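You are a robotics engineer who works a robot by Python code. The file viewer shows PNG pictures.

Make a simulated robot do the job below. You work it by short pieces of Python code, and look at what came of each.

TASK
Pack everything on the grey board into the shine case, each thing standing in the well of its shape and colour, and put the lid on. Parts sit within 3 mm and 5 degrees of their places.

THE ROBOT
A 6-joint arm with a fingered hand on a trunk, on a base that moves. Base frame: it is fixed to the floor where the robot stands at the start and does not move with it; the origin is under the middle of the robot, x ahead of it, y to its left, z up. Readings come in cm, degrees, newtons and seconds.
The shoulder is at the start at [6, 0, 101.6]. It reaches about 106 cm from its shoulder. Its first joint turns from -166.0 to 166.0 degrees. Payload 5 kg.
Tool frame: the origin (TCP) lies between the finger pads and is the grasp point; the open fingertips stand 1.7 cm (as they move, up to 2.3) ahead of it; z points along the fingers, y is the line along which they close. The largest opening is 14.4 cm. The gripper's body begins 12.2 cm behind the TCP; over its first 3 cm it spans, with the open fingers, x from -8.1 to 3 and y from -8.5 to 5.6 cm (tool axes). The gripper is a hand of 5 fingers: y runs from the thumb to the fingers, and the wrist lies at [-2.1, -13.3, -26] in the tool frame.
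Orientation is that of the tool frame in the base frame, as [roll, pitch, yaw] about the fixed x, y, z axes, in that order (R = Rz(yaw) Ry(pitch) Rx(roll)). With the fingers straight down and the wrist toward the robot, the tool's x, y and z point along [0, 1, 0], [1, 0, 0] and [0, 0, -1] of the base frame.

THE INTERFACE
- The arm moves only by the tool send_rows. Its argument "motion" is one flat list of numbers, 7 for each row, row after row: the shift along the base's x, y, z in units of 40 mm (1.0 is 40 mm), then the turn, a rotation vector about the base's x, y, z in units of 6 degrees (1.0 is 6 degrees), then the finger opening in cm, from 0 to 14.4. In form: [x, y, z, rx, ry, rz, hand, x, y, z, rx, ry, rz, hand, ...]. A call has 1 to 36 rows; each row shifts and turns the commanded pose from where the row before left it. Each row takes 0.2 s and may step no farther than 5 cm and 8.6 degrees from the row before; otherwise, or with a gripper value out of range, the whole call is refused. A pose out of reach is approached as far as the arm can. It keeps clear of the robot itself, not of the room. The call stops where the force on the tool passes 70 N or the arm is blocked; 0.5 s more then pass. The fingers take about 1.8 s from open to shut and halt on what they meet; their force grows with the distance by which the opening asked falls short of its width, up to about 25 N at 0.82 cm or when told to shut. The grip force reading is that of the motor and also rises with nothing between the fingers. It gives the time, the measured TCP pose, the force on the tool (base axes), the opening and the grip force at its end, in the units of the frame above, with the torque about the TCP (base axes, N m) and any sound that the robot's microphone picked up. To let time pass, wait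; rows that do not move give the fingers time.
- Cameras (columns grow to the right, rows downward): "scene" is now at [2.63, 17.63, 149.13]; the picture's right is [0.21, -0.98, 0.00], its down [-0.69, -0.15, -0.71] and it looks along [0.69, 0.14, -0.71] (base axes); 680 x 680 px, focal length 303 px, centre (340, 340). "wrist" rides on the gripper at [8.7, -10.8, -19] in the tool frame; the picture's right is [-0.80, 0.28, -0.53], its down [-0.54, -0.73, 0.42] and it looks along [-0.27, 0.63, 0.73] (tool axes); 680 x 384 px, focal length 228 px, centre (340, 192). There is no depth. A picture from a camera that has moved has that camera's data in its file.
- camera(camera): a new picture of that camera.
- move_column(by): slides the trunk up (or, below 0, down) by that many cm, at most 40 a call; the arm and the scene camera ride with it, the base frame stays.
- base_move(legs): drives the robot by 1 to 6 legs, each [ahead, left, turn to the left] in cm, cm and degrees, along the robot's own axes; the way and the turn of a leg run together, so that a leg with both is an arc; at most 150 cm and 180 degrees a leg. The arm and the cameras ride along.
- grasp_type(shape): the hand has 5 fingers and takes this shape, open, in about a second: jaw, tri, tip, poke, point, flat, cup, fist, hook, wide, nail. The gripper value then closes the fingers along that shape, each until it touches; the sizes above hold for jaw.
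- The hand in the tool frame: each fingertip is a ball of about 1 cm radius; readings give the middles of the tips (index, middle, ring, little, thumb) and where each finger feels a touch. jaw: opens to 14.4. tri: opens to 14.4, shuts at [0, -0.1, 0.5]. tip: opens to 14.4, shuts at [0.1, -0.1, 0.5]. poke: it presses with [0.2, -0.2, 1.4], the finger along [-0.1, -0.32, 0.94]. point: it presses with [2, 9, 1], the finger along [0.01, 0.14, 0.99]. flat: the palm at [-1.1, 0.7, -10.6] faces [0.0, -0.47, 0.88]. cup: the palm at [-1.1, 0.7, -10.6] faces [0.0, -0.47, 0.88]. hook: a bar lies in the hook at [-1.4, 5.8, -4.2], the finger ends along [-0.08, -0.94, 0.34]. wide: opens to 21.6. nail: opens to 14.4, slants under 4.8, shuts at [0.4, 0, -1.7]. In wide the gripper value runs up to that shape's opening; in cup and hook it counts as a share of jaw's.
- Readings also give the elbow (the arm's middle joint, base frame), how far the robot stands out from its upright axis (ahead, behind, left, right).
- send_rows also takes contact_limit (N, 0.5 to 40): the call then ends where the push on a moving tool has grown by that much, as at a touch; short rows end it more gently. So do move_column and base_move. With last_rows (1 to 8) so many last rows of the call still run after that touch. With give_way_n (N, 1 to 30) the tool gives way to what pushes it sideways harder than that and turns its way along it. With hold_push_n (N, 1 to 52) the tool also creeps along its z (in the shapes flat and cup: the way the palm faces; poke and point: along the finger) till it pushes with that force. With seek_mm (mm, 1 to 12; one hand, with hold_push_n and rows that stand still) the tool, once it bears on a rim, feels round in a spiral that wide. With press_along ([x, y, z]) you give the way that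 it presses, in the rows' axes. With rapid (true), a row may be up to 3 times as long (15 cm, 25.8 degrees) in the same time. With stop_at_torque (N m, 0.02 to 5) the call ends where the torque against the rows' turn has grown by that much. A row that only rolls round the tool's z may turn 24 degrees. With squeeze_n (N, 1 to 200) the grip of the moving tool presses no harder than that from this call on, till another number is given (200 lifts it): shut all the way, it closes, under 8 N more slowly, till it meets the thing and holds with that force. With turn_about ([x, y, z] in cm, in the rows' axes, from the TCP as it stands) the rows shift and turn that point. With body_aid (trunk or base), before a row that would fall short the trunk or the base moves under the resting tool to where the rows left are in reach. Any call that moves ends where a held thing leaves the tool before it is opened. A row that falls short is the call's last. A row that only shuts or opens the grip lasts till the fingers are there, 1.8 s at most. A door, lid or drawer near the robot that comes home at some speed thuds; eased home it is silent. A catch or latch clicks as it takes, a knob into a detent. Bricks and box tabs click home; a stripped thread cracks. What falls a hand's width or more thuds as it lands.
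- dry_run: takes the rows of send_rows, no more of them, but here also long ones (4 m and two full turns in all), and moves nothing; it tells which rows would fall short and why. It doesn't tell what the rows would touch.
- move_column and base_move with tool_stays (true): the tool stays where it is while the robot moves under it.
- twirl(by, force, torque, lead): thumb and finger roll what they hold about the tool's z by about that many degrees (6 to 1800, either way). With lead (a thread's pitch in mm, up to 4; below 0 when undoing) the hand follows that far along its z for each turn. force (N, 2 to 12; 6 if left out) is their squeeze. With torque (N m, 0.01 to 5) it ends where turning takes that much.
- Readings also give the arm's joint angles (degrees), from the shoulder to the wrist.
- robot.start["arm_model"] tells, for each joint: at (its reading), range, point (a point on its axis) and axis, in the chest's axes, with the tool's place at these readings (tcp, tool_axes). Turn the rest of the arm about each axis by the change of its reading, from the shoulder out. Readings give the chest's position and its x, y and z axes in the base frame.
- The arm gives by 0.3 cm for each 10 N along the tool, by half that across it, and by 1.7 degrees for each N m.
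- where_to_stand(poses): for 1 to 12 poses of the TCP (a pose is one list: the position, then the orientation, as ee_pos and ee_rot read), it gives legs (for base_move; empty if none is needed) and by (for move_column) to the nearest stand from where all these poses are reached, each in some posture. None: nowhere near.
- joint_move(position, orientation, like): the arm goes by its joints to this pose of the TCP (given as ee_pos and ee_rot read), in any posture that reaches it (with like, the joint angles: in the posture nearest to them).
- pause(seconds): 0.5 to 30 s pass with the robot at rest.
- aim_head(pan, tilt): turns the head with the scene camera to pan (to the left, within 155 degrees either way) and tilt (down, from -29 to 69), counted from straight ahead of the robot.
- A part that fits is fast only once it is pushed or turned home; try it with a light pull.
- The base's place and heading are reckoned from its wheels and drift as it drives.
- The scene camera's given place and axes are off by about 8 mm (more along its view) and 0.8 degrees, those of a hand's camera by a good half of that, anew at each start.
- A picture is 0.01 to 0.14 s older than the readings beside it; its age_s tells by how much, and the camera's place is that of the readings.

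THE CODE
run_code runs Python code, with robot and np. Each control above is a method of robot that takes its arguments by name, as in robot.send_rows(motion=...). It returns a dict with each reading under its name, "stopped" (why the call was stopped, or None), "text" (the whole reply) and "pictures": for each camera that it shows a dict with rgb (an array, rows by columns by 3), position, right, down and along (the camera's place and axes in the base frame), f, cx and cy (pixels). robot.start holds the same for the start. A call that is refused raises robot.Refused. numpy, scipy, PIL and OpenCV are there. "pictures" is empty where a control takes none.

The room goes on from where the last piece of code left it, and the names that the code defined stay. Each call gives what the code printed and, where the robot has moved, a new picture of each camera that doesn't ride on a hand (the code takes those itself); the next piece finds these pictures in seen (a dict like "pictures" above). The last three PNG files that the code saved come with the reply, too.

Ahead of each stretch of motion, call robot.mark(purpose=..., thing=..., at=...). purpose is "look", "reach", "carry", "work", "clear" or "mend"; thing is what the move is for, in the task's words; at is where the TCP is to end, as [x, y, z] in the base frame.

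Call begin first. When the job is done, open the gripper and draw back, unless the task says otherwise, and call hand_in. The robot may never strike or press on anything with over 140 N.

Request:
begin()

```text
The code runs in /workdir/runs/start0.
clock: 0.0
ee_pos: [18.2, 44.58, 104.79]
ee_rot: [-179.9, 0.0, 90.1]
wrist_force: [0.0, 0.5, -0.1]
ft_torque: [-0.01, 0.0, 0.0]
opening: 14.35
gripper_force: 0.0
shape: jaw
fingertips: [[0.85, 8.14, 0.51], [-1.61, 8.18, 0.55], [-3.9, 8.29, -0.03], [-6.07, 7.95, -2.57], [-0.05, -8.36, 0.32]]
joint angles: [-91.4, -3.7, 0.0, 107.9, -66.5, 95.3, 71.0]
elbow: [6.15, 1.7, 137.28]
trunk travel left (down, up): [-42.5, 16.5]
robot x, y, heading: [0.05, -0.2, 0.0]
stands out: [31.9, 31.9, 55.1, 31.9]
chest position: [-0.05, 0.13, 101.54]
chest axes: [[1.0, 0.0, 0.0003], [0.0, 1.0, -0.0014], [-0.0003, 0.0014, 1.0]]
head pan, tilt: [11.9, 45.1]
at 0 s; pictures: scene
```

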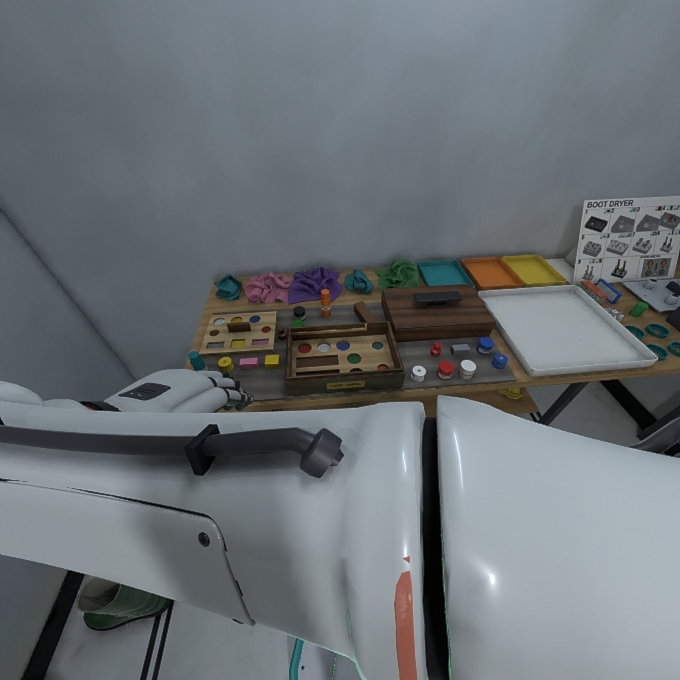

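```python
from PIL import Image
import cv2, json
print({k:(v if k!='pictures' else None) for k,v in robot.start.items()})
def crop(p, box, s, name):
    im=Image.fromarray(np.asarray(p['rgb'] if isinstance(p,dict) else p).astype(np.uint8)).crop(box)
    im=im.resize((int(im.width*s),int(im.height*s)),Image.BICUBIC); im.save(name)
r=robot.camera(camera='scene'); p0=r['pictures']['scene']
print({k:v for k,v in p0.items() if k!='rgb'})
crop(p0,(170,250,370,420),5,'a.png')
crop(p0,(340,250,540,420),5,'b.png')
r=robot.camera(camera='wrist'); w=r['pictures']['wrist']
Image.fromarray(w['rgb']).save('w.png')
```

```text
{'stopped': None, 'text': 'clock: 0.0\nee_pos: [18.2, 44.58, 104.79]\nee_rot: [-179.9, 0.0, 90.1]\nwrist_force: [0.0, 0.5, -0.1]\nft_torque: [-0.01, 0.0, 0.0]\nopening: 14.35\ngripper_force: 0.0\nshape: jaw\nfingertips: [[0.85, 8.14, 0.51], [-1.61, 8.18, 0.55], [-3.9, 8.29, -0.03], [-6.07, 7.95, -2.57], [-0.05, -8.36, 0.32]]\njoint angles: [-91.4, -3.7, 0.0, 107.9, -66.5, 95.3, 71.0]\nelbow: [6.15, 1.7, 137.28]\ntrunk travel left (down, up): [-42.5, 16.5]\nrobot x, y, heading: [0.05, -0.2, 0.0]\nstands out: [31.9, 31.9, 55.1, 31.9]\nchest position: [-0.05, 0.13, 101.54]\nchest axes: [[1.0, 0.0, 0.0003], [0.0, 1.0, -0.0014], [-0.0003, 0.0014, 1.0]]\nhead pan, tilt: [11.9, 45.1]', 'clock': 0.0, 'ee_pos': [18.2, 44.58, 104.79], 'ee_rot': [-179.9, 0.0, 90.1], 'wrist_force': [0.0, 0.5, -0.1], 'ft_torque': [-0.01, 0.0, 0.0], 'opening': 14.35, 'gripper_force': 0.0, 'shape': 'jaw', 'fingertips': [[0.85, 8.14, 0.51], [-1.61, 8.18, 0.55], [-3.9, 8.29, -0.03], [-6.07, 7.95, -2.57], [-0.05, -8.36, 0.32]], 'joint angles': [-91.4, -3.7, 0.0, 107.9, -66.5, 95.3, 71.0], 'elbow': [6.15, 1.7, 137.28], 'trunk travel left (down, up)': [-42.5, 16.5], 'robot x, y, heading': [0.05, -0.2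, 0.0], 'stands out': [31.9, 31.9, 55.1, 31.9], 'chest position': [-0.05, 0.13, 101.54], 'chest axes': [[1.0, 0.0, 0.0003], [0.0, 1.0, -0.0014], [-0.0003, 0.0014, 1.0]], 'head pan, tilt': [11.9, 45.1], 'pictures': None, 'arm_model': {'at': [-91.4, -3.74, 0.0, 107.9, -66.45, 95.26, 71.01], 'range': [[-164.0, 164.0], [-84.0, 118.0], [0.0, 0.0], [2.0, 147.0], [-164.0, 164.0], [-164.0, 164.0], [-172.0, 172.0]], 'point': [[6.02, -0.12, -17.14], [6.03, -0.14, 0.02], [6.05, -0.85, 10.61], [6.0, 1.4, 35.58], [5.66, 15.09, 36.18], [5.0, 42.14, 29.39], [9.21, 42.15, 23.8]], 'axis': [[-0.0003, 0.0014, -1.0], [-0.9997, -0.0245, 0.0002], [0.0, 0.0, 0.0], [-0.9997, -0.0245, 0.0002], [-0.0238, 0.9697, -0.2433], [-0.3532, 0.2835, -0.8916], [0.6016, 0.0015, -0.7988]], 'slides': [False, False, False, False, False, False, False], 'tcp': [18.32, 44.32, 3.37], 'tool_axes': [[-0.0001, 1.0, 0.0019], [1.0, 0.0001, -0.0003], [-0.0003, 0.0019, -1.0]]}}
{'position': array([  2.63,  17.63, 149.13]), 'right': array([ 0.2066, -0.9784,  0.0014]), 'down': array([-0.6931, -0.1474, -0.7056]), 'along': array([ 0.6906,  0.1448, -0.7086]), 'f': 302.6, 'cx': 340.0, 'cy': 340.0, 'age_s': 0.041}
at 0 s; pictures: a.png, b.png, w.png
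```

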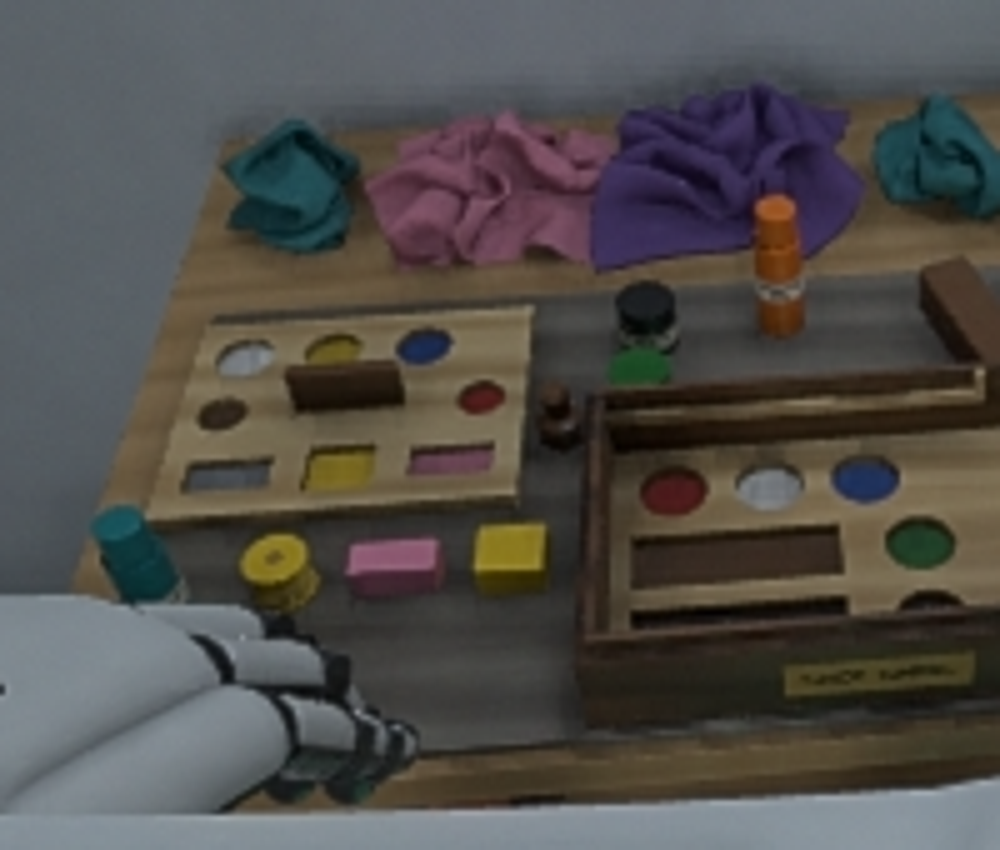

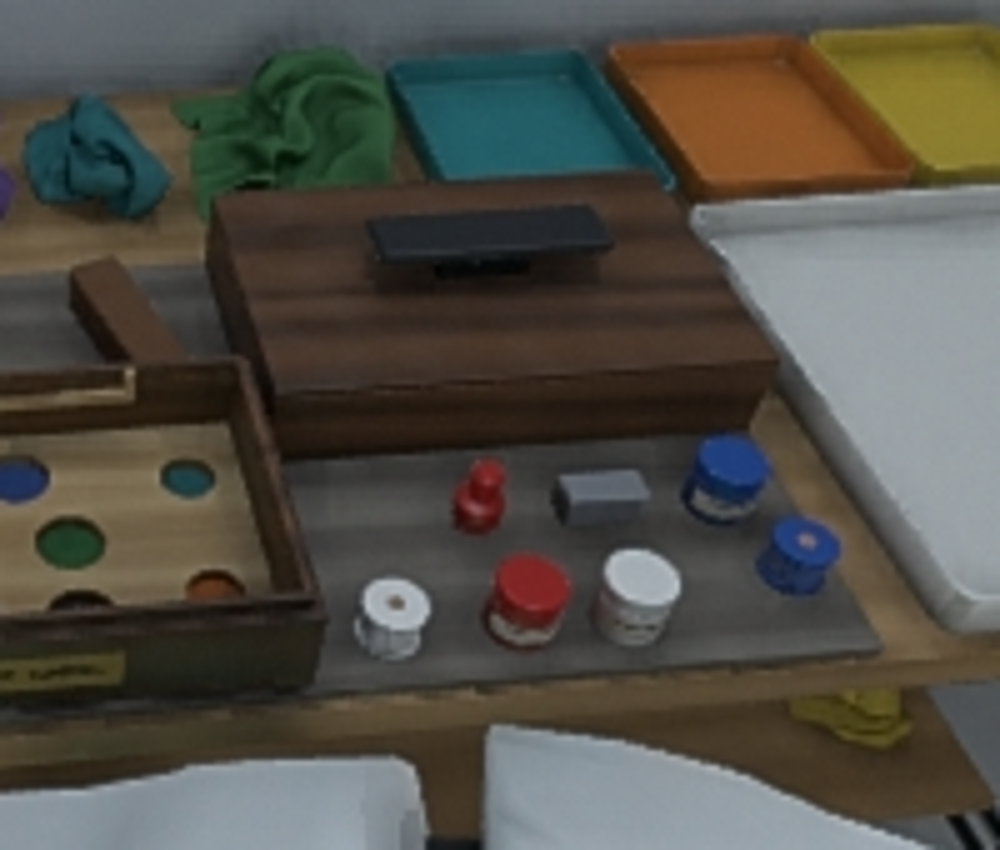

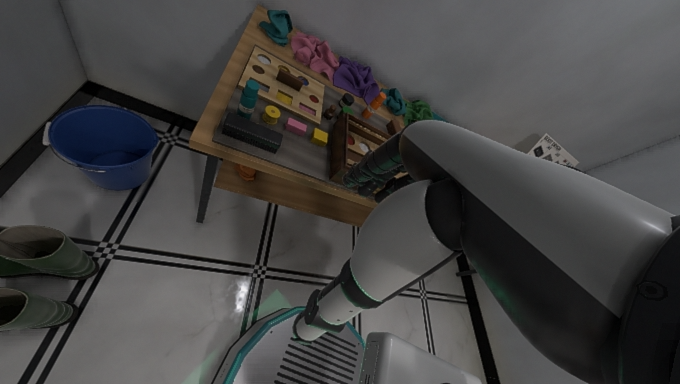

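```python
print({k:v for k,v in w.items() if k!='rgb'})
crop(w,(200,20,440,200),5,'a.png')
crop(p0,(170,250,540,420),3.5,'b.png')
```

```text
{'position': array([  7.34,  53.33, 123.9 ]), 'right': array([ 0.2829, -0.7964,  0.5345]), 'down': array([-0.7246, -0.5426, -0.425 ]), 'along': array([ 0.6285, -0.2671, -0.7305]), 'f': 227.6, 'cx': 340.0, 'cy': 192.0, 'age_s': 0.039}
at 0 s; pictures: a.png, b.png
```

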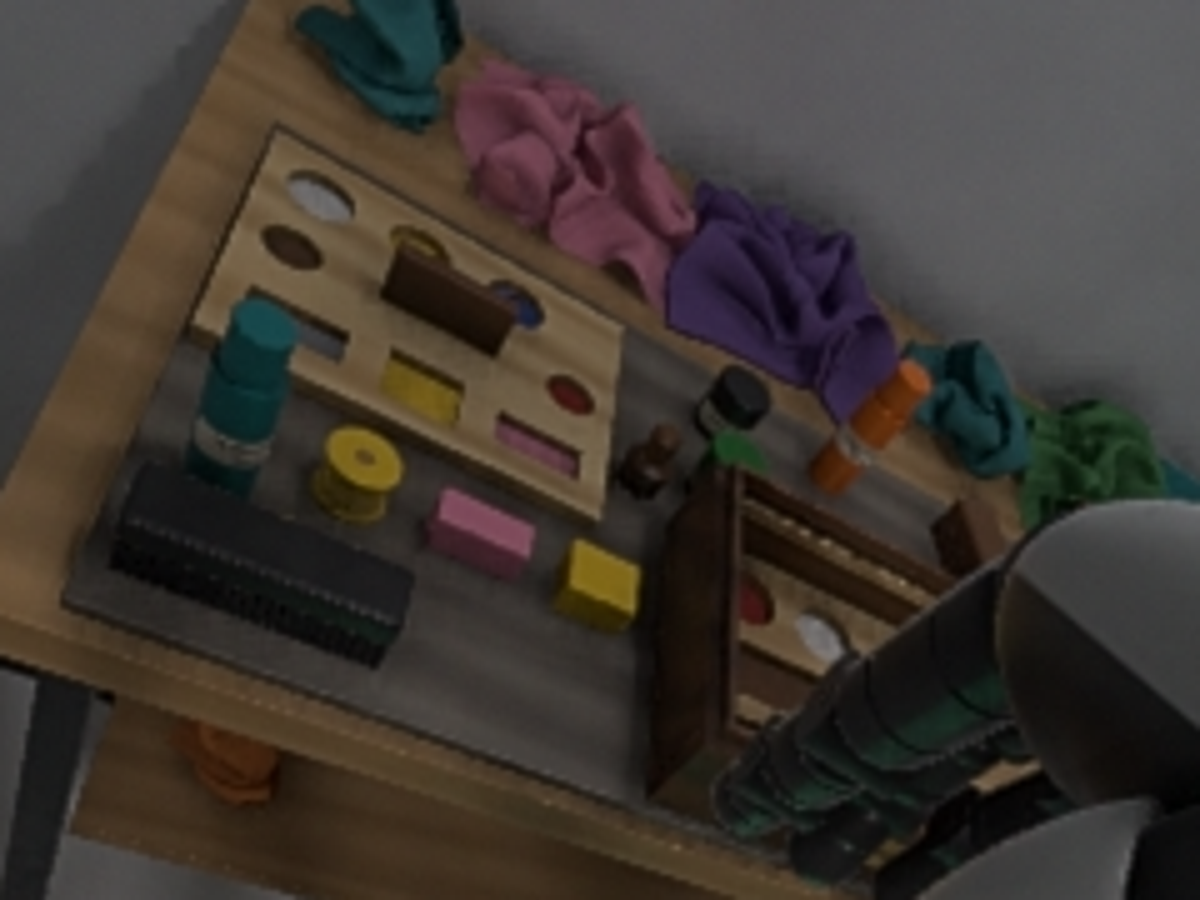

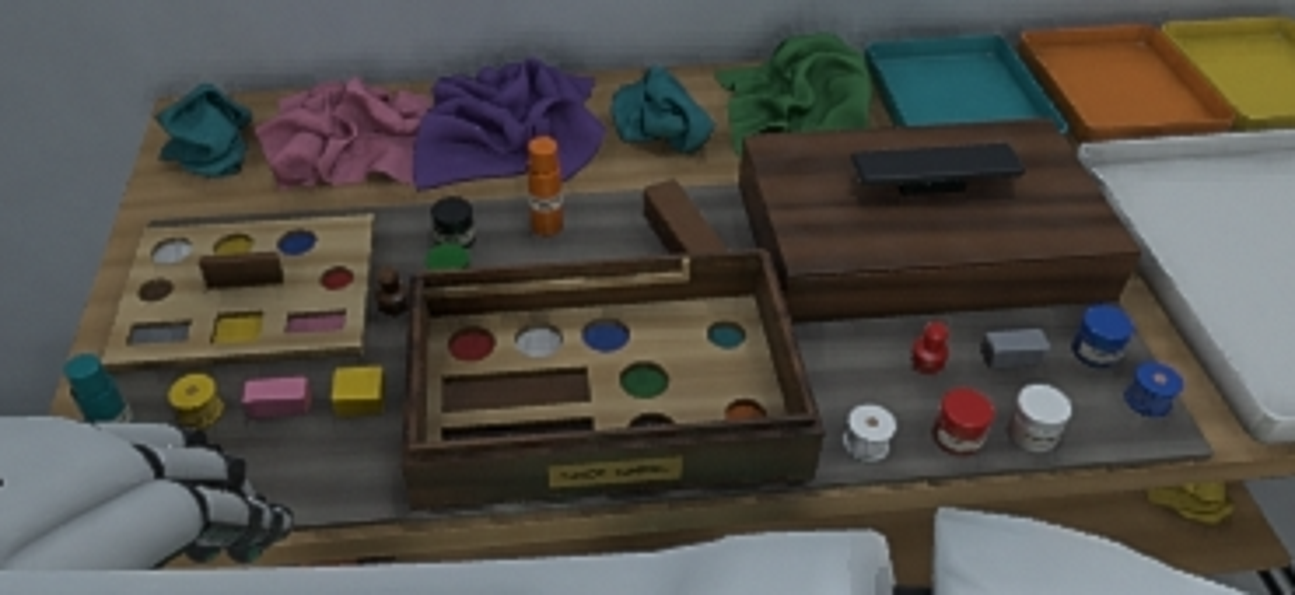

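```python
def ray(p,u,v):
    d=np.array(p['along'])+np.array(p['right'])*(u-p['cx'])/p['f']+np.array(p['down'])*(v-p['cy'])/p['f']
    return np.array(p['position'],float), d/np.linalg.norm(d)
def tri(obs):
    A=np.zeros((3,3));b=np.zeros(3)
    for p,u,v in obs:
        o,d=ray(p,u,v);M=np.eye(3)-np.outer(d,d);A+=M;b+=M@o
    x=np.linalg.solve(A,b)
    res=[np.linalg.norm(np.cross(x-ray(p,u,v)[0],ray(p,u,v)[1])) for p,u,v in obs]
    return x.round(2),np.round(res,2)
def onz(p,u,v,z):
    o,d=ray(p,u,v);return o+d*(z-o[2])/d[2]
def proj(p,X):
    X=np.asarray(X,float)-np.array(p['position']);z=X@np.array(p['along'])
    return np.stack([p['cx']+p['f']*(X@np.array(p['right']))/z,p['cy']+p['f']*(X@np.array(p['down']))/z],-1)
w0=w
for n,a,b in [('white well',(219,321.6),(264,59.2)),('red well',(266.2,329.6),(314,98.8)),('ysp',(225,361.6),(272.6,111.4)),('teal',(193.6,354.4),(252.4,84.6)),('orange',(325,291.6),(382.4,95.6)),
  ('case BL rim',(170+592/5,250+396/5),(200+738/5,20+468/5)),('case FL rim',(170+582/5,250+640/5),(200+728/5,20+735/5)),('tray FR',(170+518/5,250+492/5),(200+603/5,20+505/5))]:
    print(n,tri([(p0,*a),(w0,*b)]))
```

```text
white well (array([69.57, 73.78, 80.73]), array([0.17, 0.17]))
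red well (array([68.84, 56.41, 81.13]), array([0.22, 0.22]))
ysp (array([52.31, 62.31, 82.28]), array([0.15, 0.15]))
teal (array([47.84, 67.17, 89.13]), array([0.16, 0.16]))
orange (array([81.5 , 39.31, 89.91]), array([0.16, 0.16]))
case BL rim (array([64.27, 46.39, 87.39]), array([0.18, 0.18]))
case FL rim (array([46.64, 40.89, 87.12]), array([0.07, 0.07]))
tray FR (array([61.51, 51.13, 81.33]), array([0.53, 0.53]))
at 0 s; pictures: none, as the robot has not moved
```

```python
def ortho(p,z,xr,yr,s,name=None,th=0,o=(0,0),grid=5):
    # picture: up = +a, left = +b ; frame (a,b) is turned by th about o
    H=int((xr[1]-xr[0])*s);W=int((yr[1]-yr[0])*s)
    a=xr[1]-(np.arange(H)+.5)/s;b=yr[1]-(np.arange(W)+.5)/s
    A,B=np.meshgrid(a,b,indexing='ij');c,sn=np.cos(np.radians(th)),np.sin(np.radians(th))
    P=np.stack([o[0]+c*A-sn*B,o[1]+sn*A+c*B,np.full_like(A,z)],-1)
    uv=proj(p,P).astype(np.float32)
    im=cv2.remap(np.asarray(p['rgb']).astype(np.uint8),uv[...,0]-.5,uv[...,1]-.5,cv2.INTER_CUBIC)
    if grid:
        ov=im.copy()
        for x in np.arange(np.ceil(xr[0]/grid)*grid,xr[1],grid):
            v=int((xr[1]-x)*s);cv2.line(ov,(0,v),(W,v),(255,255,255),1);cv2.putText(im,'%g'%x,(2,v-2),0,.4,(255,255,0),1);cv2.putText(ov,'%g'%x,(2,v-2),0,.4,(255,255,0),1)
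        for y in np.arange(np.ceil(yr[0]/grid)*grid,yr[1],grid):
            u=int((yr[1]-y)*s);cv2.line(ov,(u,0),(u,H),(255,255,255),1);cv2.putText(im,'%g'%y,(u+2,12),0,.4,(255,255,0),1);cv2.putText(ov,'%g'%y,(u+2,12),0,.4,(255,255,0),1)
        im=cv2.addWeighted(im,.8,ov,.2,0)
    if name: Image.fromarray(im).save(name)
    return im
ortho(p0,79,(20,115),(-50,90),9,'a.png',grid=10)
ortho(p0,79,(40,115),(-55,75),10,'b.png',th=17,grid=10);
```

```text
at 0 s; pictures: a.png, b.png
```

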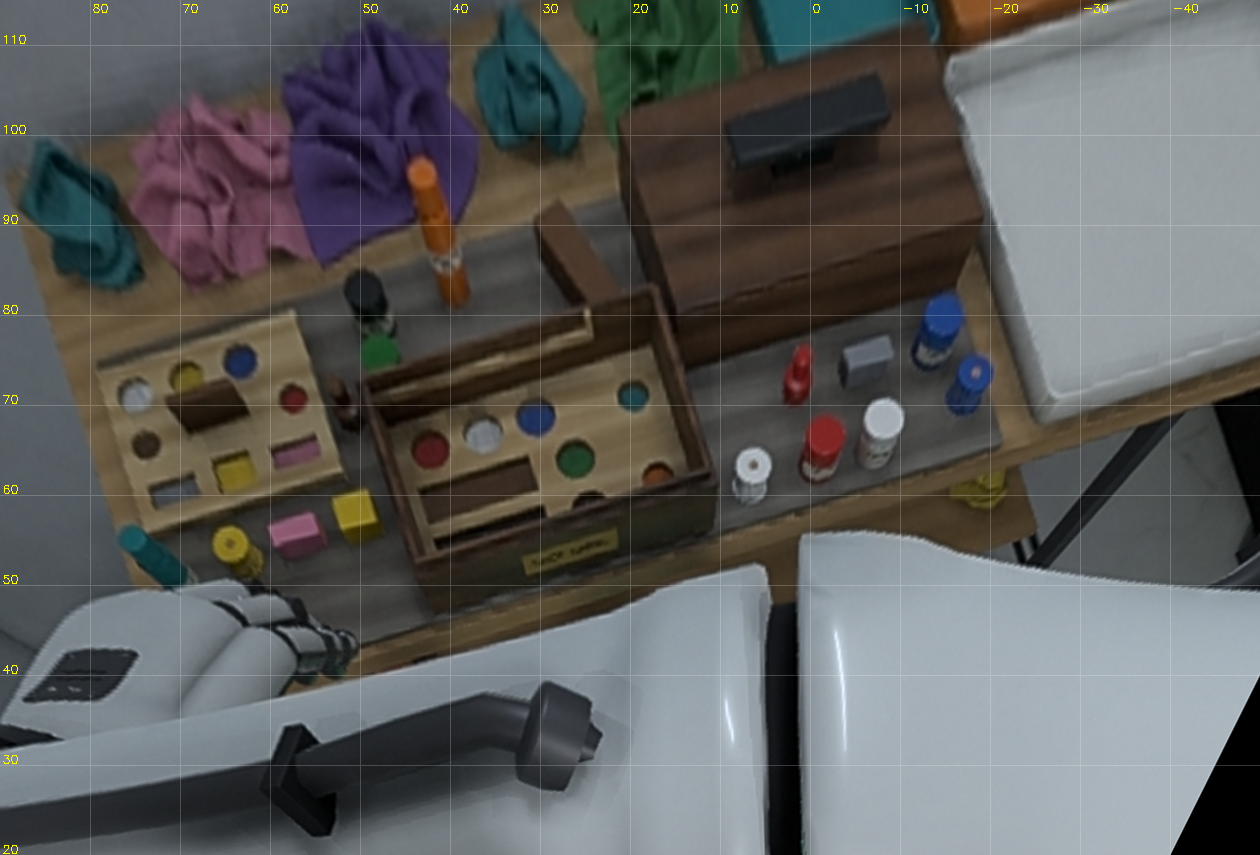

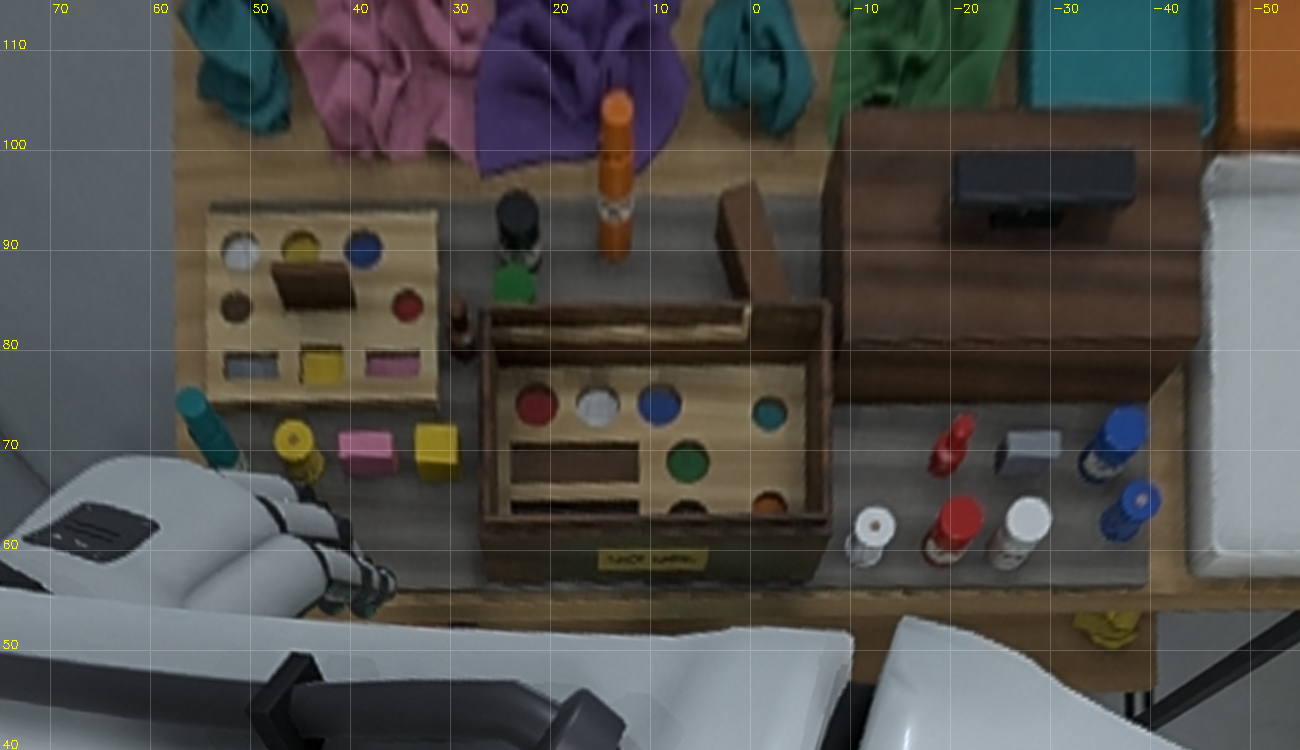

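```python
from scipy.spatial.transform import Rotation as Rot
from scipy.optimize import least_squares
AM=robot.start['arm_model']
def fk(q,full=False):
    R=np.eye(3);t=np.zeros(3);pts=[]
    for i in range(7):
        ax=np.array(AM['axis'][i]);p=np.array(AM['point'][i])
        pts.append(R@p+t)
        if np.linalg.norm(ax)<.5: continue
        Ri=Rot.from_rotvec(ax/np.linalg.norm(ax)*np.radians(q[i]-AM['at'][i])).as_matrix()
        t=R@(p-Ri@p)+t;R=R@Ri
    P=R@np.array(AM['tcp'])+t;RR=R@np.array(AM['tool_axes']).T
    return (P,RR,np.array(pts)) if full else (P,RR)
idx=[0,1,3,4,5,6]
lo=np.array([AM['range'][i][0] for i in idx]);hi=np.array([AM['range'][i][1] for i in idx])
def ik(P,R,q0):
    def f(x):
        q=np.zeros(7);q[idx]=x;p,r=fk(q)
        return np.r_[p-P,20*Rot.from_matrix(r@R.T).as_rotvec()]
    s=least_squares(f,np.clip(np.array(q0)[idx],lo+.01,hi-.01),bounds=(lo,hi),max_nfev=60)
    q=np.zeros(7);q[idx]=s.x
    return q,np.linalg.norm(s.fun)
def Rdown(psi):
    # psi: heading of tool y (thumb -> fingers), degrees from +x
    return Rot.from_euler('xyz',[180,0,90+psi],degrees=True).as_matrix()
q0=np.array(AM['at'])
print(fk(q0,True))
# reach of table-frame points from a stand (a0,b0) facing the table
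for r_ in [35,45,55,65,75,85]:
  row=[]
  q,e=ik(np.array([6+r_,0,82-101.5]),Rdown(0),[0,20,0,90,0,40,0]);qa=q
  out={}
  for sg in (1,-1):
    q=qa
    for psi in range(0,181,30):
        q,e=ik(np.array([6+r_,0,82-101.5]),Rdown(sg*psi),q);out[sg*psi]=(q.round(0)[idx].tolist(),round(e,1))
  print(r_)
  for k in sorted(out): print('   ',k,out[k])
```

```text
(array([18.32, 44.32,  3.37]), array([[-1.0e-04,  1.0e+00, -3.0e-04],
       [ 1.0e+00,  1.0e-04,  1.9e-03],
       [ 1.9e-03, -3.0e-04, -1.0e+00]]), array([[ 6.020e+00, -1.200e-01, -1.714e+01],
       [ 6.030e+00, -1.400e-01,  2.000e-02],
       [ 6.050e+00, -8.500e-01,  1.061e+01],
       [ 6.000e+00,  1.400e+00,  3.558e+01],
       [ 5.660e+00,  1.509e+01,  3.618e+01],
       [ 5.000e+00,  4.214e+01,  2.939e+01],
       [ 9.210e+00,  4.215e+01,  2.380e+01]]))
35
    -180 ([-3.0, 20.0, 113.0, -29.0, 101.0, 151.0], np.float64(0.0))
    -150 ([-11.0, 17.0, 117.0, -41.0, 97.0, 137.0], np.float64(0.0))
    -120 ([-18.0, 12.0, 125.0, -51.0, 88.0, 126.0], np.float64(0.0))
    -90 ([-22.0, 3.0, 136.0, -59.0, 74.0, 117.0], np.float64(0.0))
    -60 ([-22.0, -7.0, 147.0, -68.0, 57.0, 106.0], np.float64(0.3))
    -30 ([-13.0, -10.0, 147.0, -59.0, 38.0, 73.0], np.float64(3.3))
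    0 ([5.0, -12.0, 147.0, 6.0, 20.0, -21.0], np.float64(4.0))
    30 ([19.0, -8.0, 147.0, 48.0, 38.0, -107.0], np.float64(1.7))
    60 ([22.0, -1.0, 141.0, 38.0, 57.0, -137.0], np.float64(0.0))
    90 ([20.0, 8.0, 130.0, 19.0, 74.0, -155.0], np.float64(0.0))
    120 ([13.0, 15.0, 120.0, 1.0, 87.0, -172.0], np.float64(0.4))
    150 ([-1.0, 16.0, 118.0, -14.0, 88.0, -172.0], np.float64(4.8))
    180 ([-14.0, 14.0, 124.0, -29.0, 82.0, -172.0], np.float64(8.8))
45
    -180 ([-15.0, 15.0, 128.0, 164.0, -57.0, 45.0], np.float64(15.5))
    -150 ([-16.0, 17.0, 124.0, 164.0, -69.0, 20.0], np.float64(10.8))
    -120 ([-17.0, 18.0, 120.0, 164.0, -77.0, -3.0], np.float64(5.1))
    -90 ([-17.0, 16.0, 120.0, 161.0, -75.0, -27.0], np.float64(0.0))
    -60 ([-16.0, 7.0, 132.0, 140.0, -54.0, -49.0], np.float64(0.0))
    -30 ([-9.0, -1.0, 141.0, 119.0, -28.0, -74.0], np.float64(0.0))
    0 ([4.0, -2.0, 143.0, 35.0, 4.0, -40.0], np.float64(0.0))
    30 ([14.0, 3.0, 136.0, 57.0, 31.0, -108.0], np.float64(0.0))
    60 ([17.0, 12.0, 125.0, 38.0, 56.0, -130.0], np.float64(0.0))
    90 ([16.0, 21.0, 112.0, 18.0, 76.0, -150.0], np.float64(0.0))
    120 ([11.0, 28.0, 101.0, -1.0, 94.0, -171.0], np.float64(0.0))
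    150 ([-1.0, 28.0, 100.0, -17.0, 93.0, -172.0], np.float64(5.3))
    180 ([-12.0, 24.0, 108.0, -31.0, 84.0, -172.0], np.float64(10.0))
55
    -180 ([-14.0, 25.0, 113.0, 164.0, -61.0, 43.0], np.float64(16.2))
    -150 ([-14.0, 28.0, 107.0, 164.0, -74.0, 18.0], np.float64(11.5))
    -120 ([-15.0, 29.0, 103.0, 164.0, -81.0, -6.0], np.float64(5.7))
    -90 ([-14.0, 28.0, 101.0, 163.0, -79.0, -32.0], np.float64(0.0))
    -60 ([-13.0, 19.0, 115.0, 143.0, -55.0, -56.0], np.float64(0.0))
    -30 ([-7.0, 13.0, 124.0, 126.0, -28.0, -83.0], np.float64(0.0))
    0 ([3.0, 11.0, 126.0, 13.0, 7.0, -19.0], np.float64(0.0))
    30 ([11.0, 16.0, 119.0, 51.0, 32.0, -98.0], np.float64(0.0))
    60 ([14.0, 24.0, 107.0, 34.0, 58.0, -123.0], np.float64(0.0))
    90 ([13.0, 34.0, 92.0, 15.0, 82.0, -146.0], np.float64(0.0))
    120 ([9.0, 42.0, 77.0, -5.0, 104.0, -170.0], np.float64(0.0))
    150 ([-0.0, 40.0, 80.0, -19.0, 100.0, -172.0], np.float64(6.2))
    180 ([-11.0, 34.0, 92.0, -33.0, 86.0, -172.0], np.float64(11.5))
65
    -180 ([-2.0, 72.0, 24.0, -73.0, 164.0, 107.0], np.float64(1.4))
    -150 ([-7.0, 71.0, 26.0, -85.0, 159.0, 84.0], np.float64(0.0))
    -120 ([-10.0, 55.0, 56.0, -66.0, 117.0, 95.0], np.float64(0.0))
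    -90 ([-12.0, 42.0, 77.0, -63.0, 87.0, 92.0], np.float64(0.0))
    -60 ([-11.0, 32.0, 94.0, -63.0, 59.0, 85.0], np.float64(0.0))
    -30 ([-5.0, 26.0, 105.0, -58.0, 31.0, 69.0], np.float64(0.0))
    0 ([2.0, 24.0, 107.0, 3.0, 14.0, -11.0], np.float64(0.0))
    30 ([9.0, 29.0, 99.0, 40.0, 35.0, -86.0], np.float64(0.0))
    60 ([12.0, 38.0, 85.0, 28.0, 63.0, -115.0], np.float64(0.0))
    90 ([11.0, 49.0, 65.0, 10.0, 92.0, -141.0], np.float64(0.0))
    120 ([8.0, 63.0, 41.0, -14.0, 124.0, -172.0], np.float64(0.1))
    150 ([0.0, 53.0, 57.0, -21.0, 107.0, -172.0], np.float64(7.5))
    180 ([-9.0, 44.0, 75.0, -34.0, 88.0, -172.0], np.float64(13.2))
75
    -180 ([-2.0, 77.0, 12.0, -58.0, 146.0, 122.0], np.float64(7.1))
    -150 ([-6.0, 78.0, 12.0, -74.0, 144.0, 94.0], np.float64(5.5))
    -120 ([-9.0, 79.0, 12.0, -81.0, 135.0, 73.0], np.float64(2.5))
    -90 ([-10.0, 63.0, 41.0, -69.0, 103.0, 75.0], np.float64(0.0))
    -60 ([-9.0, 48.0, 69.0, -60.0, 67.0, 72.0], np.float64(0.0))
    -30 ([-5.0, 40.0, 82.0, -49.0, 38.0, 54.0], np.float64(0.0))
    0 ([2.0, 38.0, 84.0, -3.0, 24.0, -10.0], np.float64(0.0))
    30 ([7.0, 44.0, 75.0, 27.0, 42.0, -74.0], np.float64(0.0))
    60 ([10.0, 55.0, 55.0, 19.0, 73.0, -107.0], np.float64(0.0))
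    90 ([10.0, 79.0, 12.0, -1.0, 114.0, -136.0], np.float64(1.0))
    120 ([7.0, 78.0, 12.0, -14.0, 127.0, -168.0], np.float64(4.4))
    150 ([1.0, 66.0, 33.0, -21.0, 111.0, -172.0], np.float64(9.7))
    180 ([-8.0, 54.0, 58.0, -34.0, 89.0, -172.0], np.float64(15.4))
85
    -180 ([-2.0, 77.0, 12.0, -42.0, 122.0, 138.0], np.float64(12.7))
    -150 ([-6.0, 78.0, 12.0, -59.0, 120.0, 110.0], np.float64(11.1))
    -120 ([-8.0, 79.0, 12.0, -68.0, 113.0, 87.0], np.float64(8.0))
    -90 ([-9.0, 79.0, 12.0, -69.0, 103.0, 68.0], np.float64(4.2))
    -60 ([-8.0, 79.0, 12.0, -62.0, 90.0, 46.0], np.float64(0.4))
    -30 ([-4.0, 59.0, 49.0, -42.0, 52.0, 36.0], np.float64(0.0))
    0 ([2.0, 56.0, 53.0, -9.0, 39.0, -13.0], np.float64(0.0))
    30 ([6.0, 66.0, 35.0, 11.0, 59.0, -65.0], np.float64(0.0))
    60 ([9.0, 79.0, 12.0, 12.0, 84.0, -98.0], np.float64(2.6))
    90 ([9.0, 79.0, 12.0, 9.0, 95.0, -129.0], np.float64(6.5))
    120 ([7.0, 78.0, 12.0, -3.0, 106.0, -159.0], np.float64(10.0))
    150 ([1.0, 74.0, 18.0, -17.0, 105.0, -172.0], np.float64(13.4))
    180 ([-7.0, 63.0, 41.0, -33.0, 86.0, -172.0], np.float64(18.2))
at 0 s; pictures: none, as the robot has not moved
```

```python
pts={'redjar':(60,-19,83),'bluejar':(69,-34,83),'bluesp':(62,-36,82),'caseF':(62,6,85),'caseB':(71,20,85),'orange':(91,13,89),'brbrush':(87,-1,82),'lid':(86,-23,90),'lid2':(66,9,100),'tray':(83,43,84),'teal':(66,51,89),'bkbrush':(60,47,82),'blackjar':(89,22,83),'hover':(66,9,104)}
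for a0,dz in [(13,0),(13,-10),(13,-16)]:
  print('a0',a0,'dz',dz)
  for n,(a,b,z) in pts.items():
    P=np.array([a-a0,b-8,z-101.5-dz])
    qa,e=ik(P,Rdown(0),[-np.degrees(np.arctan2(P[1],P[0]-6)),25,0,100,0,40,0])
    if qa[5]<0: qa,e=ik(P,Rdown(0),[qa[0],qa[1],0,qa[3],qa[4]-np.sign(qa[4])*160,-qa[5],qa[6]-np.sign(qa[6])*160])
    s='%-9s'%n+str(qa[idx].round(0))+' %.1f'%e
    for sg in (1,-1):
        q=qa
        for psi in (20,45,70,90): q,e=ik(P,Rdown(sg*psi),q)
        s+=' | '+str(q[idx].round(0))+' %.1f'%e
    print(s)
```

```text
a0 13 dz 0
redjar   [  46.    8.  128.   51.   35. -105.] 0.0 | [  43.   33.   91.   -5.  100. -172.] 0.4 | [ 19.  10. 126. 140. -52. -55.] 0.0
bluejar  [ 50.  31.  95.  36.  45. -96.] 0.0 | [  46.   59.   46.  -16.  119. -172.] 2.8 | [ 31.  29.  98. -62.  51.  80.] 0.0
bluesp   [  57.   28.  100.   38.   48. -106.] 0.0 | [  50.   52.   60.  -15.  111. -172.] 3.6 | [ 37.  24. 108. -65.  43.  83.] 0.0
caseF    [  8. -10. 144.  25.  11. -36.] 0.0 | [  19.   16.  114.   15.   81. -152.] 0.0 | [-16.   9. 123. -61.  77. 107.] 0.0
caseB    [-15.   6. 128. -44.  16.  47.] 0.0 | [   1.   25.  101.   22.   74. -135.] 0.0 | [-27.  28.  97. -61.  92. 104.] 0.0
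orange   [ -3.  29.  89. -12.  30.  -1.] 0.0 | [   6.   63.   31.    1.  110. -133.] 0.0 | [-15.  55.  46. -71. 110.  73.] 0.0
brbrush  [ 11.  30.  98.  19.  19. -37.] 0.0 | [  18.   61.   44.    1.  107. -147.] 0.0 | [ -4.  45.  73. -64.  83.  86.] 0.0
lid      [ 32.  35.  77.  18.  45. -62.] 0.0 | [  33.   72.   12.  -16.  133. -165.] 3.9 | [ 15.  43.  65. -62.  79.  67.] 0.0
lid2     [  2. -16. 127.  -8.  38. -13.] 0.0 | [  14.   11.   98.    5.  100. -143.] 0.0 | [-18.   5. 105. -67. 102.  85.] 0.0
tray     [-33.  35.  87. -48.  37.  52.] 0.0 | [ -18.   51.   60.   19.   74. -109.] 0.0 | [-38.  77.  12. -86. 142.  67.] 1.3
teal     [-51.  21. 101. -57.  49.  67.] 0.0 | [-31.  27.  92.  28.  57. -99.] 0.0 | [-52.  55.  46. -76. 139.  87.] 0.0
bkbrush  [-53.  17. 117. -68.  41.  88.] 0.0 | [ -31.   23.  110.   41.   47. -111.] 0.0 | [-53.  44.  75. -58. 113. 111.] 0.0
blackjar [-12.  32.  93. -28.  23.  24.] 0.0 | [  -1.   57.   50.   12.   90. -127.] 0.0 | [-22.  60.  45. -70. 110.  81.] 0.0
hover    [  2. -18. 122. -10.  45. -14.] 0.0 | [  14.   10.   94.    2.  106. -143.] 0.0 | [-18.   4. 100. -69. 108.  78.] 0.0
a0 13 dz -10
redjar   [ 46.  -2. 123.  31.  46. -88.] 0.0 | [  42.   26.   87.  -11.  113. -172.] 0.9 | [ 19.   0. 121. -62.  64.  79.] 0.0
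bluejar  [ 50.  24.  90.  24.  55. -87.] 0.0 | [  46.   52.   44.  -20.  127. -172.] 3.8 | [ 31.  22.  93. -57.  61.  65.] 0.0
bluesp   [ 57.  21.  96.  27.  58. -97.] 0.0 | [  50.   44.   58.  -19.  120. -172.] 4.6 | [ 37.  15. 104. -57.  53.  66.] 0.0
caseF    [  8. -20. 137.   2.  31. -23.] 0.0 | [  19.    9.  108.    7.   95. -149.] 0.0 | [-16.   1. 117. -64.  91.  92.] 0.0
caseB    [-15.  -3. 122. -28.  31.  21.] 0.0 | [   1.   18.   95.   14.   86. -130.] 0.0 | [-27.  21.  91. -66. 105.  91.] 0.0
orange   [ -3.  24.  81. -14.  44.  -7.] 0.0 | [   6.   66.   12.   -7.  127. -133.] 0.8 | [-15.  57.  29. -83. 129.  53.] 0.0
brbrush  [ 11.  23.  94.   6.  32. -30.] 0.0 | [  18.   59.   34.   -6.  121. -148.] 0.0 | [ -4.  40.  67. -66.  94.  75.] 0.0
lid      [ 32.  32.  69.   9.  58. -58.] 0.0 | [  33.   65.   12.  -18.  138. -165.] 5.4 | [ 15.  40.  55. -64.  92.  54.] 0.0
lid2     [  2. -19. 114. -13.  55. -17.] 0.0 | [  14.    9.   86.   -3.  115. -143.] 0.0 | [-18.   3.  93. -75. 118.  69.] 0.0
tray     [-33.  29.  81. -42.  48.  38.] 0.0 | [ -18.   47.   53.   12.   85. -106.] 0.0 | [-38.  70.  12. -95. 151.  56.] 2.3
teal     [-51.  15.  94. -53.  60.  53.] 0.0 | [-31.  22.  84.  18.  69. -93.] 0.0 | [ -52.   52.   37. -100.  164.   60.] 0.5
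bkbrush  [-53.   9. 113. -58.  51.  69.] 0.0 | [ -31.   14.  105.   28.   57. -100.] 0.0 | [-54.  38.  69. -68. 129.  99.] 0.0
blackjar [-12.  25.  88. -23.  36.  13.] 0.0 | [  -1.   54.   42.    5.  103. -125.] 0.0 | [-22.  58.  35. -79. 126.  65.] 0.0
hover    [  2. -18. 109. -15.  62. -19.] 0.0 | [  14.    9.   80.   -6.  122. -143.] 0.0 | [-18.   3.  87. -79. 125.  61.] 0.0
a0 13 dz -16
redjar   [ 46.  -5. 118.  23.  54. -82.] 0.0 | [  42.   23.   83.  -15.  121. -172.] 1.4 | [ 19.  -4. 116. -61.  72.  69.] 0.0
bluejar  [ 50.  22.  85.  18.  63. -83.] 0.0 | [  46.   48.   42.  -22.  132. -172.] 4.7 | [ 31.  19.  88. -56.  68.  57.] 0.0
bluesp   [ 57.  18.  91.  21.  65. -93.] 0.0 | [  50.   41.   56.  -21.  125. -172.] 5.4 | [ 37.  12.  99. -54.  60.  57.] 0.0
caseF    [  8. -23. 131.  -3.  42. -23.] 0.0 | [  19.    6.  103.    2.  104. -148.] 0.0 | [-16.  -2. 112. -67. 101.  83.] 0.0
caseB    [-15.  -6. 116. -26.  41.  14.] 0.0 | [   1.   16.   90.   10.   93. -129.] 0.0 | [-27.  19.  86. -70. 115.  82.] 0.0
orange   [ -3.  23.  74. -17.  53. -10.] 0.0 | [   7.   61.   12.   -8.  129. -132.] 2.0 | [-15.  61.  12. -96. 144.  35.] 0.7
brbrush  [ 11.  20.  89.   1.  41. -29.] 0.0 | [  18.   67.   12.  -18.  141. -152.] 0.0 | [ -4.  38.  62. -69. 102.  67.] 0.0
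lid      [ 32.  31.  61.   4.  67. -57.] 0.0 | [  34.   61.   12.  -18.  140. -164.] 6.6 | [ 15.  42.  44. -67. 101.  44.] 0.0
lid2     [  2. -18. 106. -17.  65. -20.] 0.0 | [  14.   10.   77.   -8.  126. -144.] 0.0 | [-18.   4.  84. -82. 128.  57.] 0.0
tray     [-33.  27.  76. -41.  56.  31.] 0.0 | [ -18.   47.   44.    8.   94. -104.] 0.0 | [ -39.   65.   12. -100.  155.   50.] 3.3
teal     [-51.  13.  88. -52.  68.  45.] 0.0 | [-31.  21.  78.  13.  76. -91.] 0.0 | [ -52.   46.   38. -101.  164.   58.] 2.1
bkbrush  [-53.   5. 108. -55.  58.  59.] 0.0 | [-31.  11. 100.  22.  64. -96.] 0.0 | [-54.  37.  64. -77. 141.  87.] 0.0
blackjar [-12.  23.  83. -23.  44.   7.] 0.0 | [  -1.   56.   30.   -0.  114. -124.] 0.0 | [-22.  66.  12. -98. 149.  40.] 0.0
hover    [  2. -17.  99. -19.  72. -22.] 0.0 | [  14.   11.   69.  -13.  134. -145.] 0.0 | [-18.   5.  77. -88. 137.  48.] 0.0
at 0 s; pictures: none, as the robot has not moved
```

```python
robot.mark(purpose='reach',thing='things on the grey board',at=[15.4,59.7,104.8])
r=robot.base_move(legs=[[12.7,10.0,17]]);print(r['text'])
r=robot.aim_head(pan=-7,tilt=48)
r=robot.move_column(by=-7);print(r['text'])
LOG=[]
def snap(cam,tag=''):
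    r=robot.camera(camera=cam);p=dict(r['pictures'][cam]);p['r']={k:v for k,v in r.items() if k not in('pictures',)};p['cam']=cam;p['tag']=tag
    LOG.append(p);return p
s1=snap('scene','s1');w1=snap('wrist','w1')
print(s1['r'])
crop(w1,(0,0,680,384),2,'w.png')
```

```text
clock: 1.7
ee_pos: [15.52, 59.77, 104.73]
ee_rot: [179.9, 0.1, 107.1]
wrist_force: [-0.2, -1.1, -0.1]
ft_torque: [-0.01, -0.02, 0.02]
opening: 14.35
gripper_force: 0.0
shape: jaw
fingertips: [[0.85, 8.14, 0.51], [-1.61, 8.18, 0.55], [-3.9, 8.29, -0.03], [-6.07, 7.95, -2.57], [-0.05, -8.36, 0.32]]
joint angles: [-91.4, -3.7, 0.0, 107.8, -66.5, 95.3, 70.9]
elbow: [16.14, 14.96, 137.39]
trunk travel left (down, up): [-42.5, 16.5]
robot x, y, heading: [11.11, 11.84, 17.2]
stands out: [31.9, 31.9, 55.2, 31.9]
chest position: [11.01, 11.84, 101.53]
chest axes: [[0.9556, 0.2945, 0.0002], [-0.2945, 0.9556, -0.0015], [-0.0007, 0.0014, 1.0]]
head pan, tilt: [11.9, 45.1]
clock: 4.4
ee_pos: [15.48, 59.73, 97.95]
ee_rot: [179.9, 0.1, 107.1]
wrist_force: [-0.2, 0.0, 0.3]
ft_torque: [-0.02, -0.01, 0.01]
opening: 14.35
gripper_force: 0.0
shape: jaw
fingertips: [[0.85, 8.14, 0.51], [-1.61, 8.18, 0.55], [-3.9, 8.29, -0.03], [-6.07, 7.95, -2.57], [-0.05, -8.36, 0.32]]
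joint angles: [-91.4, -3.7, 0.0, 107.8, -66.5, 95.3, 70.9]
elbow: [16.57, 14.97, 130.5]
trunk travel left (down, up): [-35.5, 23.5]
robot x, y, heading: [11.11, 11.85, 17.2]
stands out: [31.9, 31.9, 55.1, 31.9]
chest position: [10.99, 11.82, 94.54]
chest axes: [[0.9557, 0.2942, 0.0003], [-0.2942, 0.9557, -0.0014], [-0.0007, 0.0012, 1.0]]
head pan, tilt: [-7.1, 48.0]
{'stopped': None, 'text': 'taken', 'taken': ''}
at 4 s; pictures: scene, w.png
```

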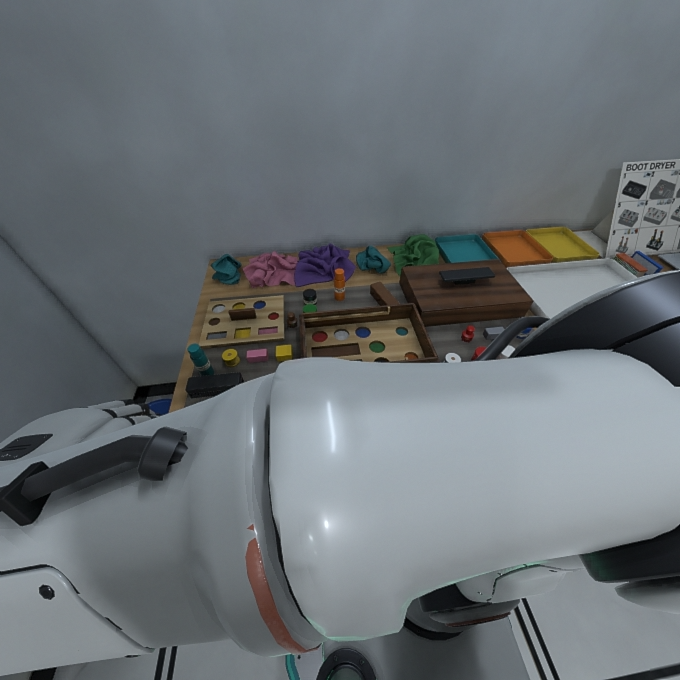

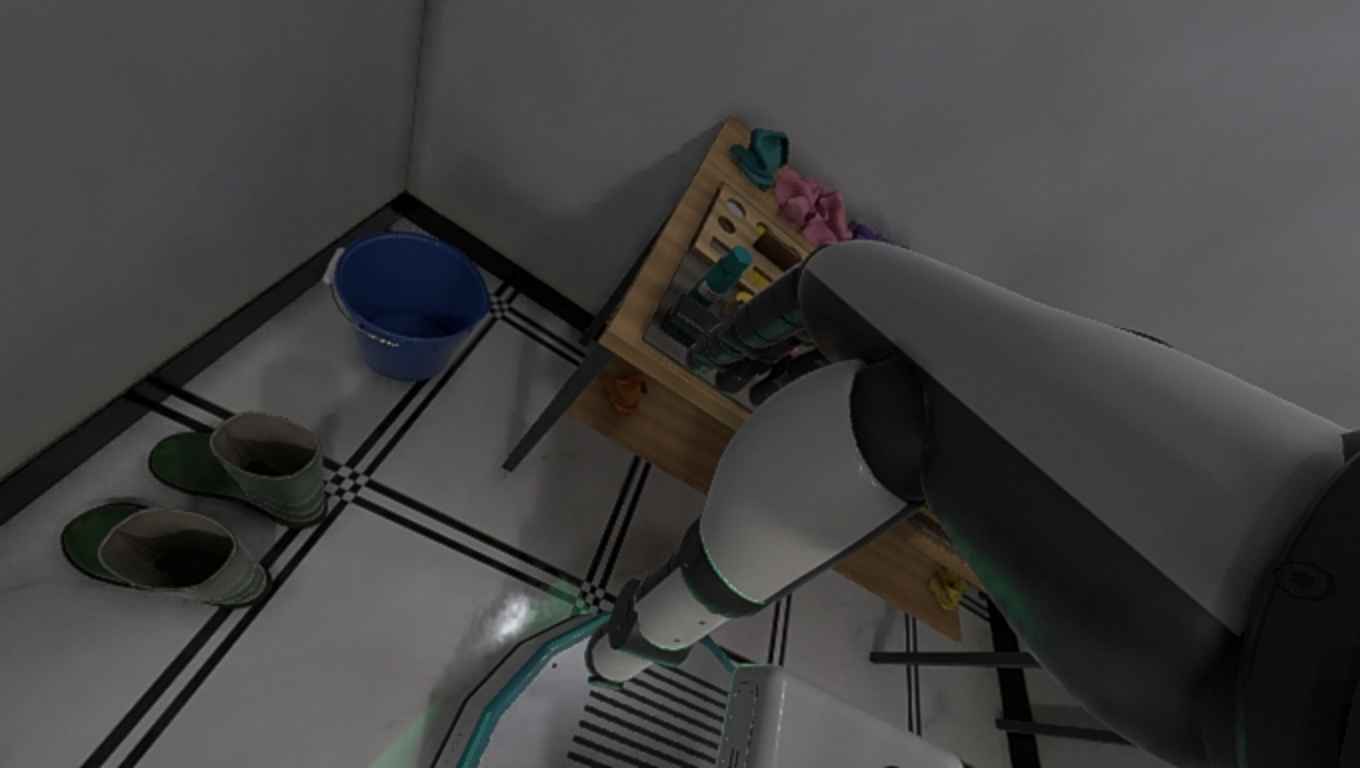

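```python
TH=17.0
RT=Rot.from_euler('z',TH,degrees=True).as_matrix()   # table frame -> base frame
def B(p): return RT@np.asarray(p,float)
def T(p): return RT.T@np.asarray(p,float)
ST={}
def upd(r):
    if 'ee_pos' in r:
        ST['r']=r;ST['P']=T(r['ee_pos']);ST['R']=RT.T@Rot.from_euler('xyz',r['ee_rot'],degrees=True).as_matrix()
    return r
upd(r);ST['g']=14.4
def psi_of(R): return np.degrees(np.arctan2(R[1,1],R[0,1]))
def show(r=None):
    r=r or ST['r'];R=ST['R']
    print('t',r['clock'],'P',ST['P'].round(2),'psi %.1f'%psi_of(R),'z',R[:,2].round(3),'F',T(r['wrist_force']).round(1),'Tq',T(r['ft_torque']).round(2),'open',r['opening'],'gf',r['gripper_force'],'stop',r['stopped'])
    print('   q',r['joint angles'],'tips',r['fingertips'],{k:v for k,v in r.items() if 'touch' in k or 'sound' in k or 'feel' in k or 'heard' in k})
def snap(cam,tag=''):
    r=robot.camera(camera=cam);p=dict(r['pictures'][cam])
    for k in ('position','right','down','along'): p[k]=T(p[k])
    p.update(cam=cam,tag=tag,P=ST['P'].copy(),R=ST['R'].copy(),r={k:v for k,v in ST['r'].items() if k!='pictures'})
    LOG.append(p);IM[tag]=p;return p
LOG=[];IM={}
s1=snap('scene','s1');w1=snap('wrist','w1')
from scipy.spatial.transform import Slerp
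def plan(wps,v=3.6,w=7.0,blend=4.0,P0=None,R0=None,g0=None,ease=True):
    """wps: list of (P,R,g); rounded corners, eased speed; gives poses (table frame)"""
    P0=ST['P'] if P0 is None else P0;R0=ST['R'] if R0 is None else R0;g0=ST['g'] if g0 is None else g0
    Ps=[np.array(P0,float)];Rs=[R0];gs=[g0]
    for P,R,g in wps:
        Ps.append(Ps[-1] if P is None else np.array(P,float));Rs.append(Rs[-1] if R is None else (Rdown(R) if np.isscalar(R) else R));gs.append(gs[-1] if g is None else g)
    Ps=np.array(Ps);rr=Rot.from_matrix(np.array(Rs))
    L=[max(np.linalg.norm(Ps[i+1]-Ps[i])/v,np.degrees((rr[i+1]*rr[i].inv()).magnitude())/w,1e-3) for i in range(len(Ps)-1)]
    S=np.r_[0,np.cumsum(L)];sl=Slerp(S,rr)
    def pos(s):
        p=np.array([np.interp(s,S,Ps[:,k]) for k in range(3)])
        for i in range(1,len(S)-1):
            h=min(blend/v,L[i-1]/2,L[i]/2)
            if h>1e-6 and abs(s-S[i])<h:
                a=np.array([np.interp(S[i]-h,S,Ps[:,k]) for k in range(3)]);b=np.array([np.interp(S[i]+h,S,Ps[:,k]) for k in range(3)]);t=(s-S[i]+h)/(2*h)
                p=(1-t)**2*a+2*t*(1-t)*Ps[i]+t*t*b
        return p
    n=max(1,int(np.ceil(S[-1]+(1.0 if ease and S[-1]>1 else 0))))
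    wt=np.ones(n)
    if ease and n>2: wt[0]=.55;wt[-1]=.45
    ss=np.minimum(np.cumsum(wt)/wt.sum()*S[-1],S[-1])
    return [(pos(s),sl(s).as_matrix(),float(np.interp(s,S,gs))) for s in ss],(Ps[0],R0)
def rows_of(poses,st):
    P,R=st;m=[]
    for p,r_,g in poses:
        m+=list(B(p-P)/4)+list(B(np.degrees(Rot.from_matrix(r_@R.T).as_rotvec()))/6)+[float(np.clip(g,0,14.4))];P,R=p,r_
    return [float(x) for x in m]
def go(wps,v=3.6,w=7.0,blend=4.0,dry=False,quiet=False,hold=0,**kw):
    poses,st=plan(wps,v,w,blend);poses+= [poses[-1]]*hold;m=rows_of(poses,st)
    if dry: return robot.dry_run(motion=m[:36*7])['text']
    for i in range(0,len(m),36*7):
        r=upd(robot.send_rows(motion=m[i:i+36*7],**kw))
        if r['stopped']: break
    ST['g']=poses[-1][2]
    if not quiet: show()
    return r
def mark(purpose,thing,P): robot.mark(purpose=purpose,thing=thing,at=[round(float(x),1) for x in B(P)])
show()
mark('reach','red jar',[60,-19,92])
r=upd(robot.grasp_type(shape='tip'));show()
print(go([([54,30,96],0,7)],dry=True))
r=go([([54,30,96],0,7)])
w2=snap('wrist','w2');crop(w2,(0,0,680,384),2,'w.png')
```

```text
t 4.4 P [32.27 52.59 97.95] psi 0.1 z [ 0.002 -0.002 -1.   ] F [-0.2  0.1  0.3] Tq [-0.02 -0.    0.01] open 14.35 gf 0.0 stop None
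   q [-91.4, -3.7, 0.0, 107.8, -66.5, 95.3, 70.9] tips [[0.85, 8.14, 0.51], [-1.61, 8.18, 0.55], [-3.9, 8.29, -0.03], [-6.07, 7.95, -2.57], [-0.05, -8.36, 0.32]] {}
t 5.3 P [32.24 52.59 97.92] psi 0.1 z [ 0.002 -0.003 -1.   ] F [-0.4  0.2  0.5] Tq [0.   0.   0.03] open 13.98 gf 0.1 stop None
   q [-91.4, -3.6, 0.0, 107.8, -66.5, 95.5, 70.9] tips [[0.01, 7.64, 0.54], [-1.28, -0.52, -5.95], [-3.55, -1.12, -7.28], [-5.21, -1.19, -8.2], [-0.05, -8.36, 0.32]] {}
every row is in reach
fingertips at the last pose, as now bent (base frame): [[50.3, 46.7, 95.5], [42.9, 43.0, 102.0], [43.0, 40.7, 103.3], [43.3, 39.1, 104.2], [35.1, 42.0, 95.7]]
t 7.8 P [54.19 30.02 95.9 ] psi 0.3 z [-0.005 -0.    -1.   ] F [ 0.5 -0.1  0.7] Tq [-0.02 -0.04 -0.04] open 6.82 gf 0.0 stop None
   q [-43.5, -26.0, 0.0, 130.0, -47.7, 60.7, 41.5] tips [[-0.04, 4.31, 0.63], [-1.24, -0.54, -6.75], [-3.42, -1.02, -7.98], [-5.16, -1.13, -8.72], [-0.06, -4.51, 0.43]] {}
at 8 s; pictures: scene, w.png
```

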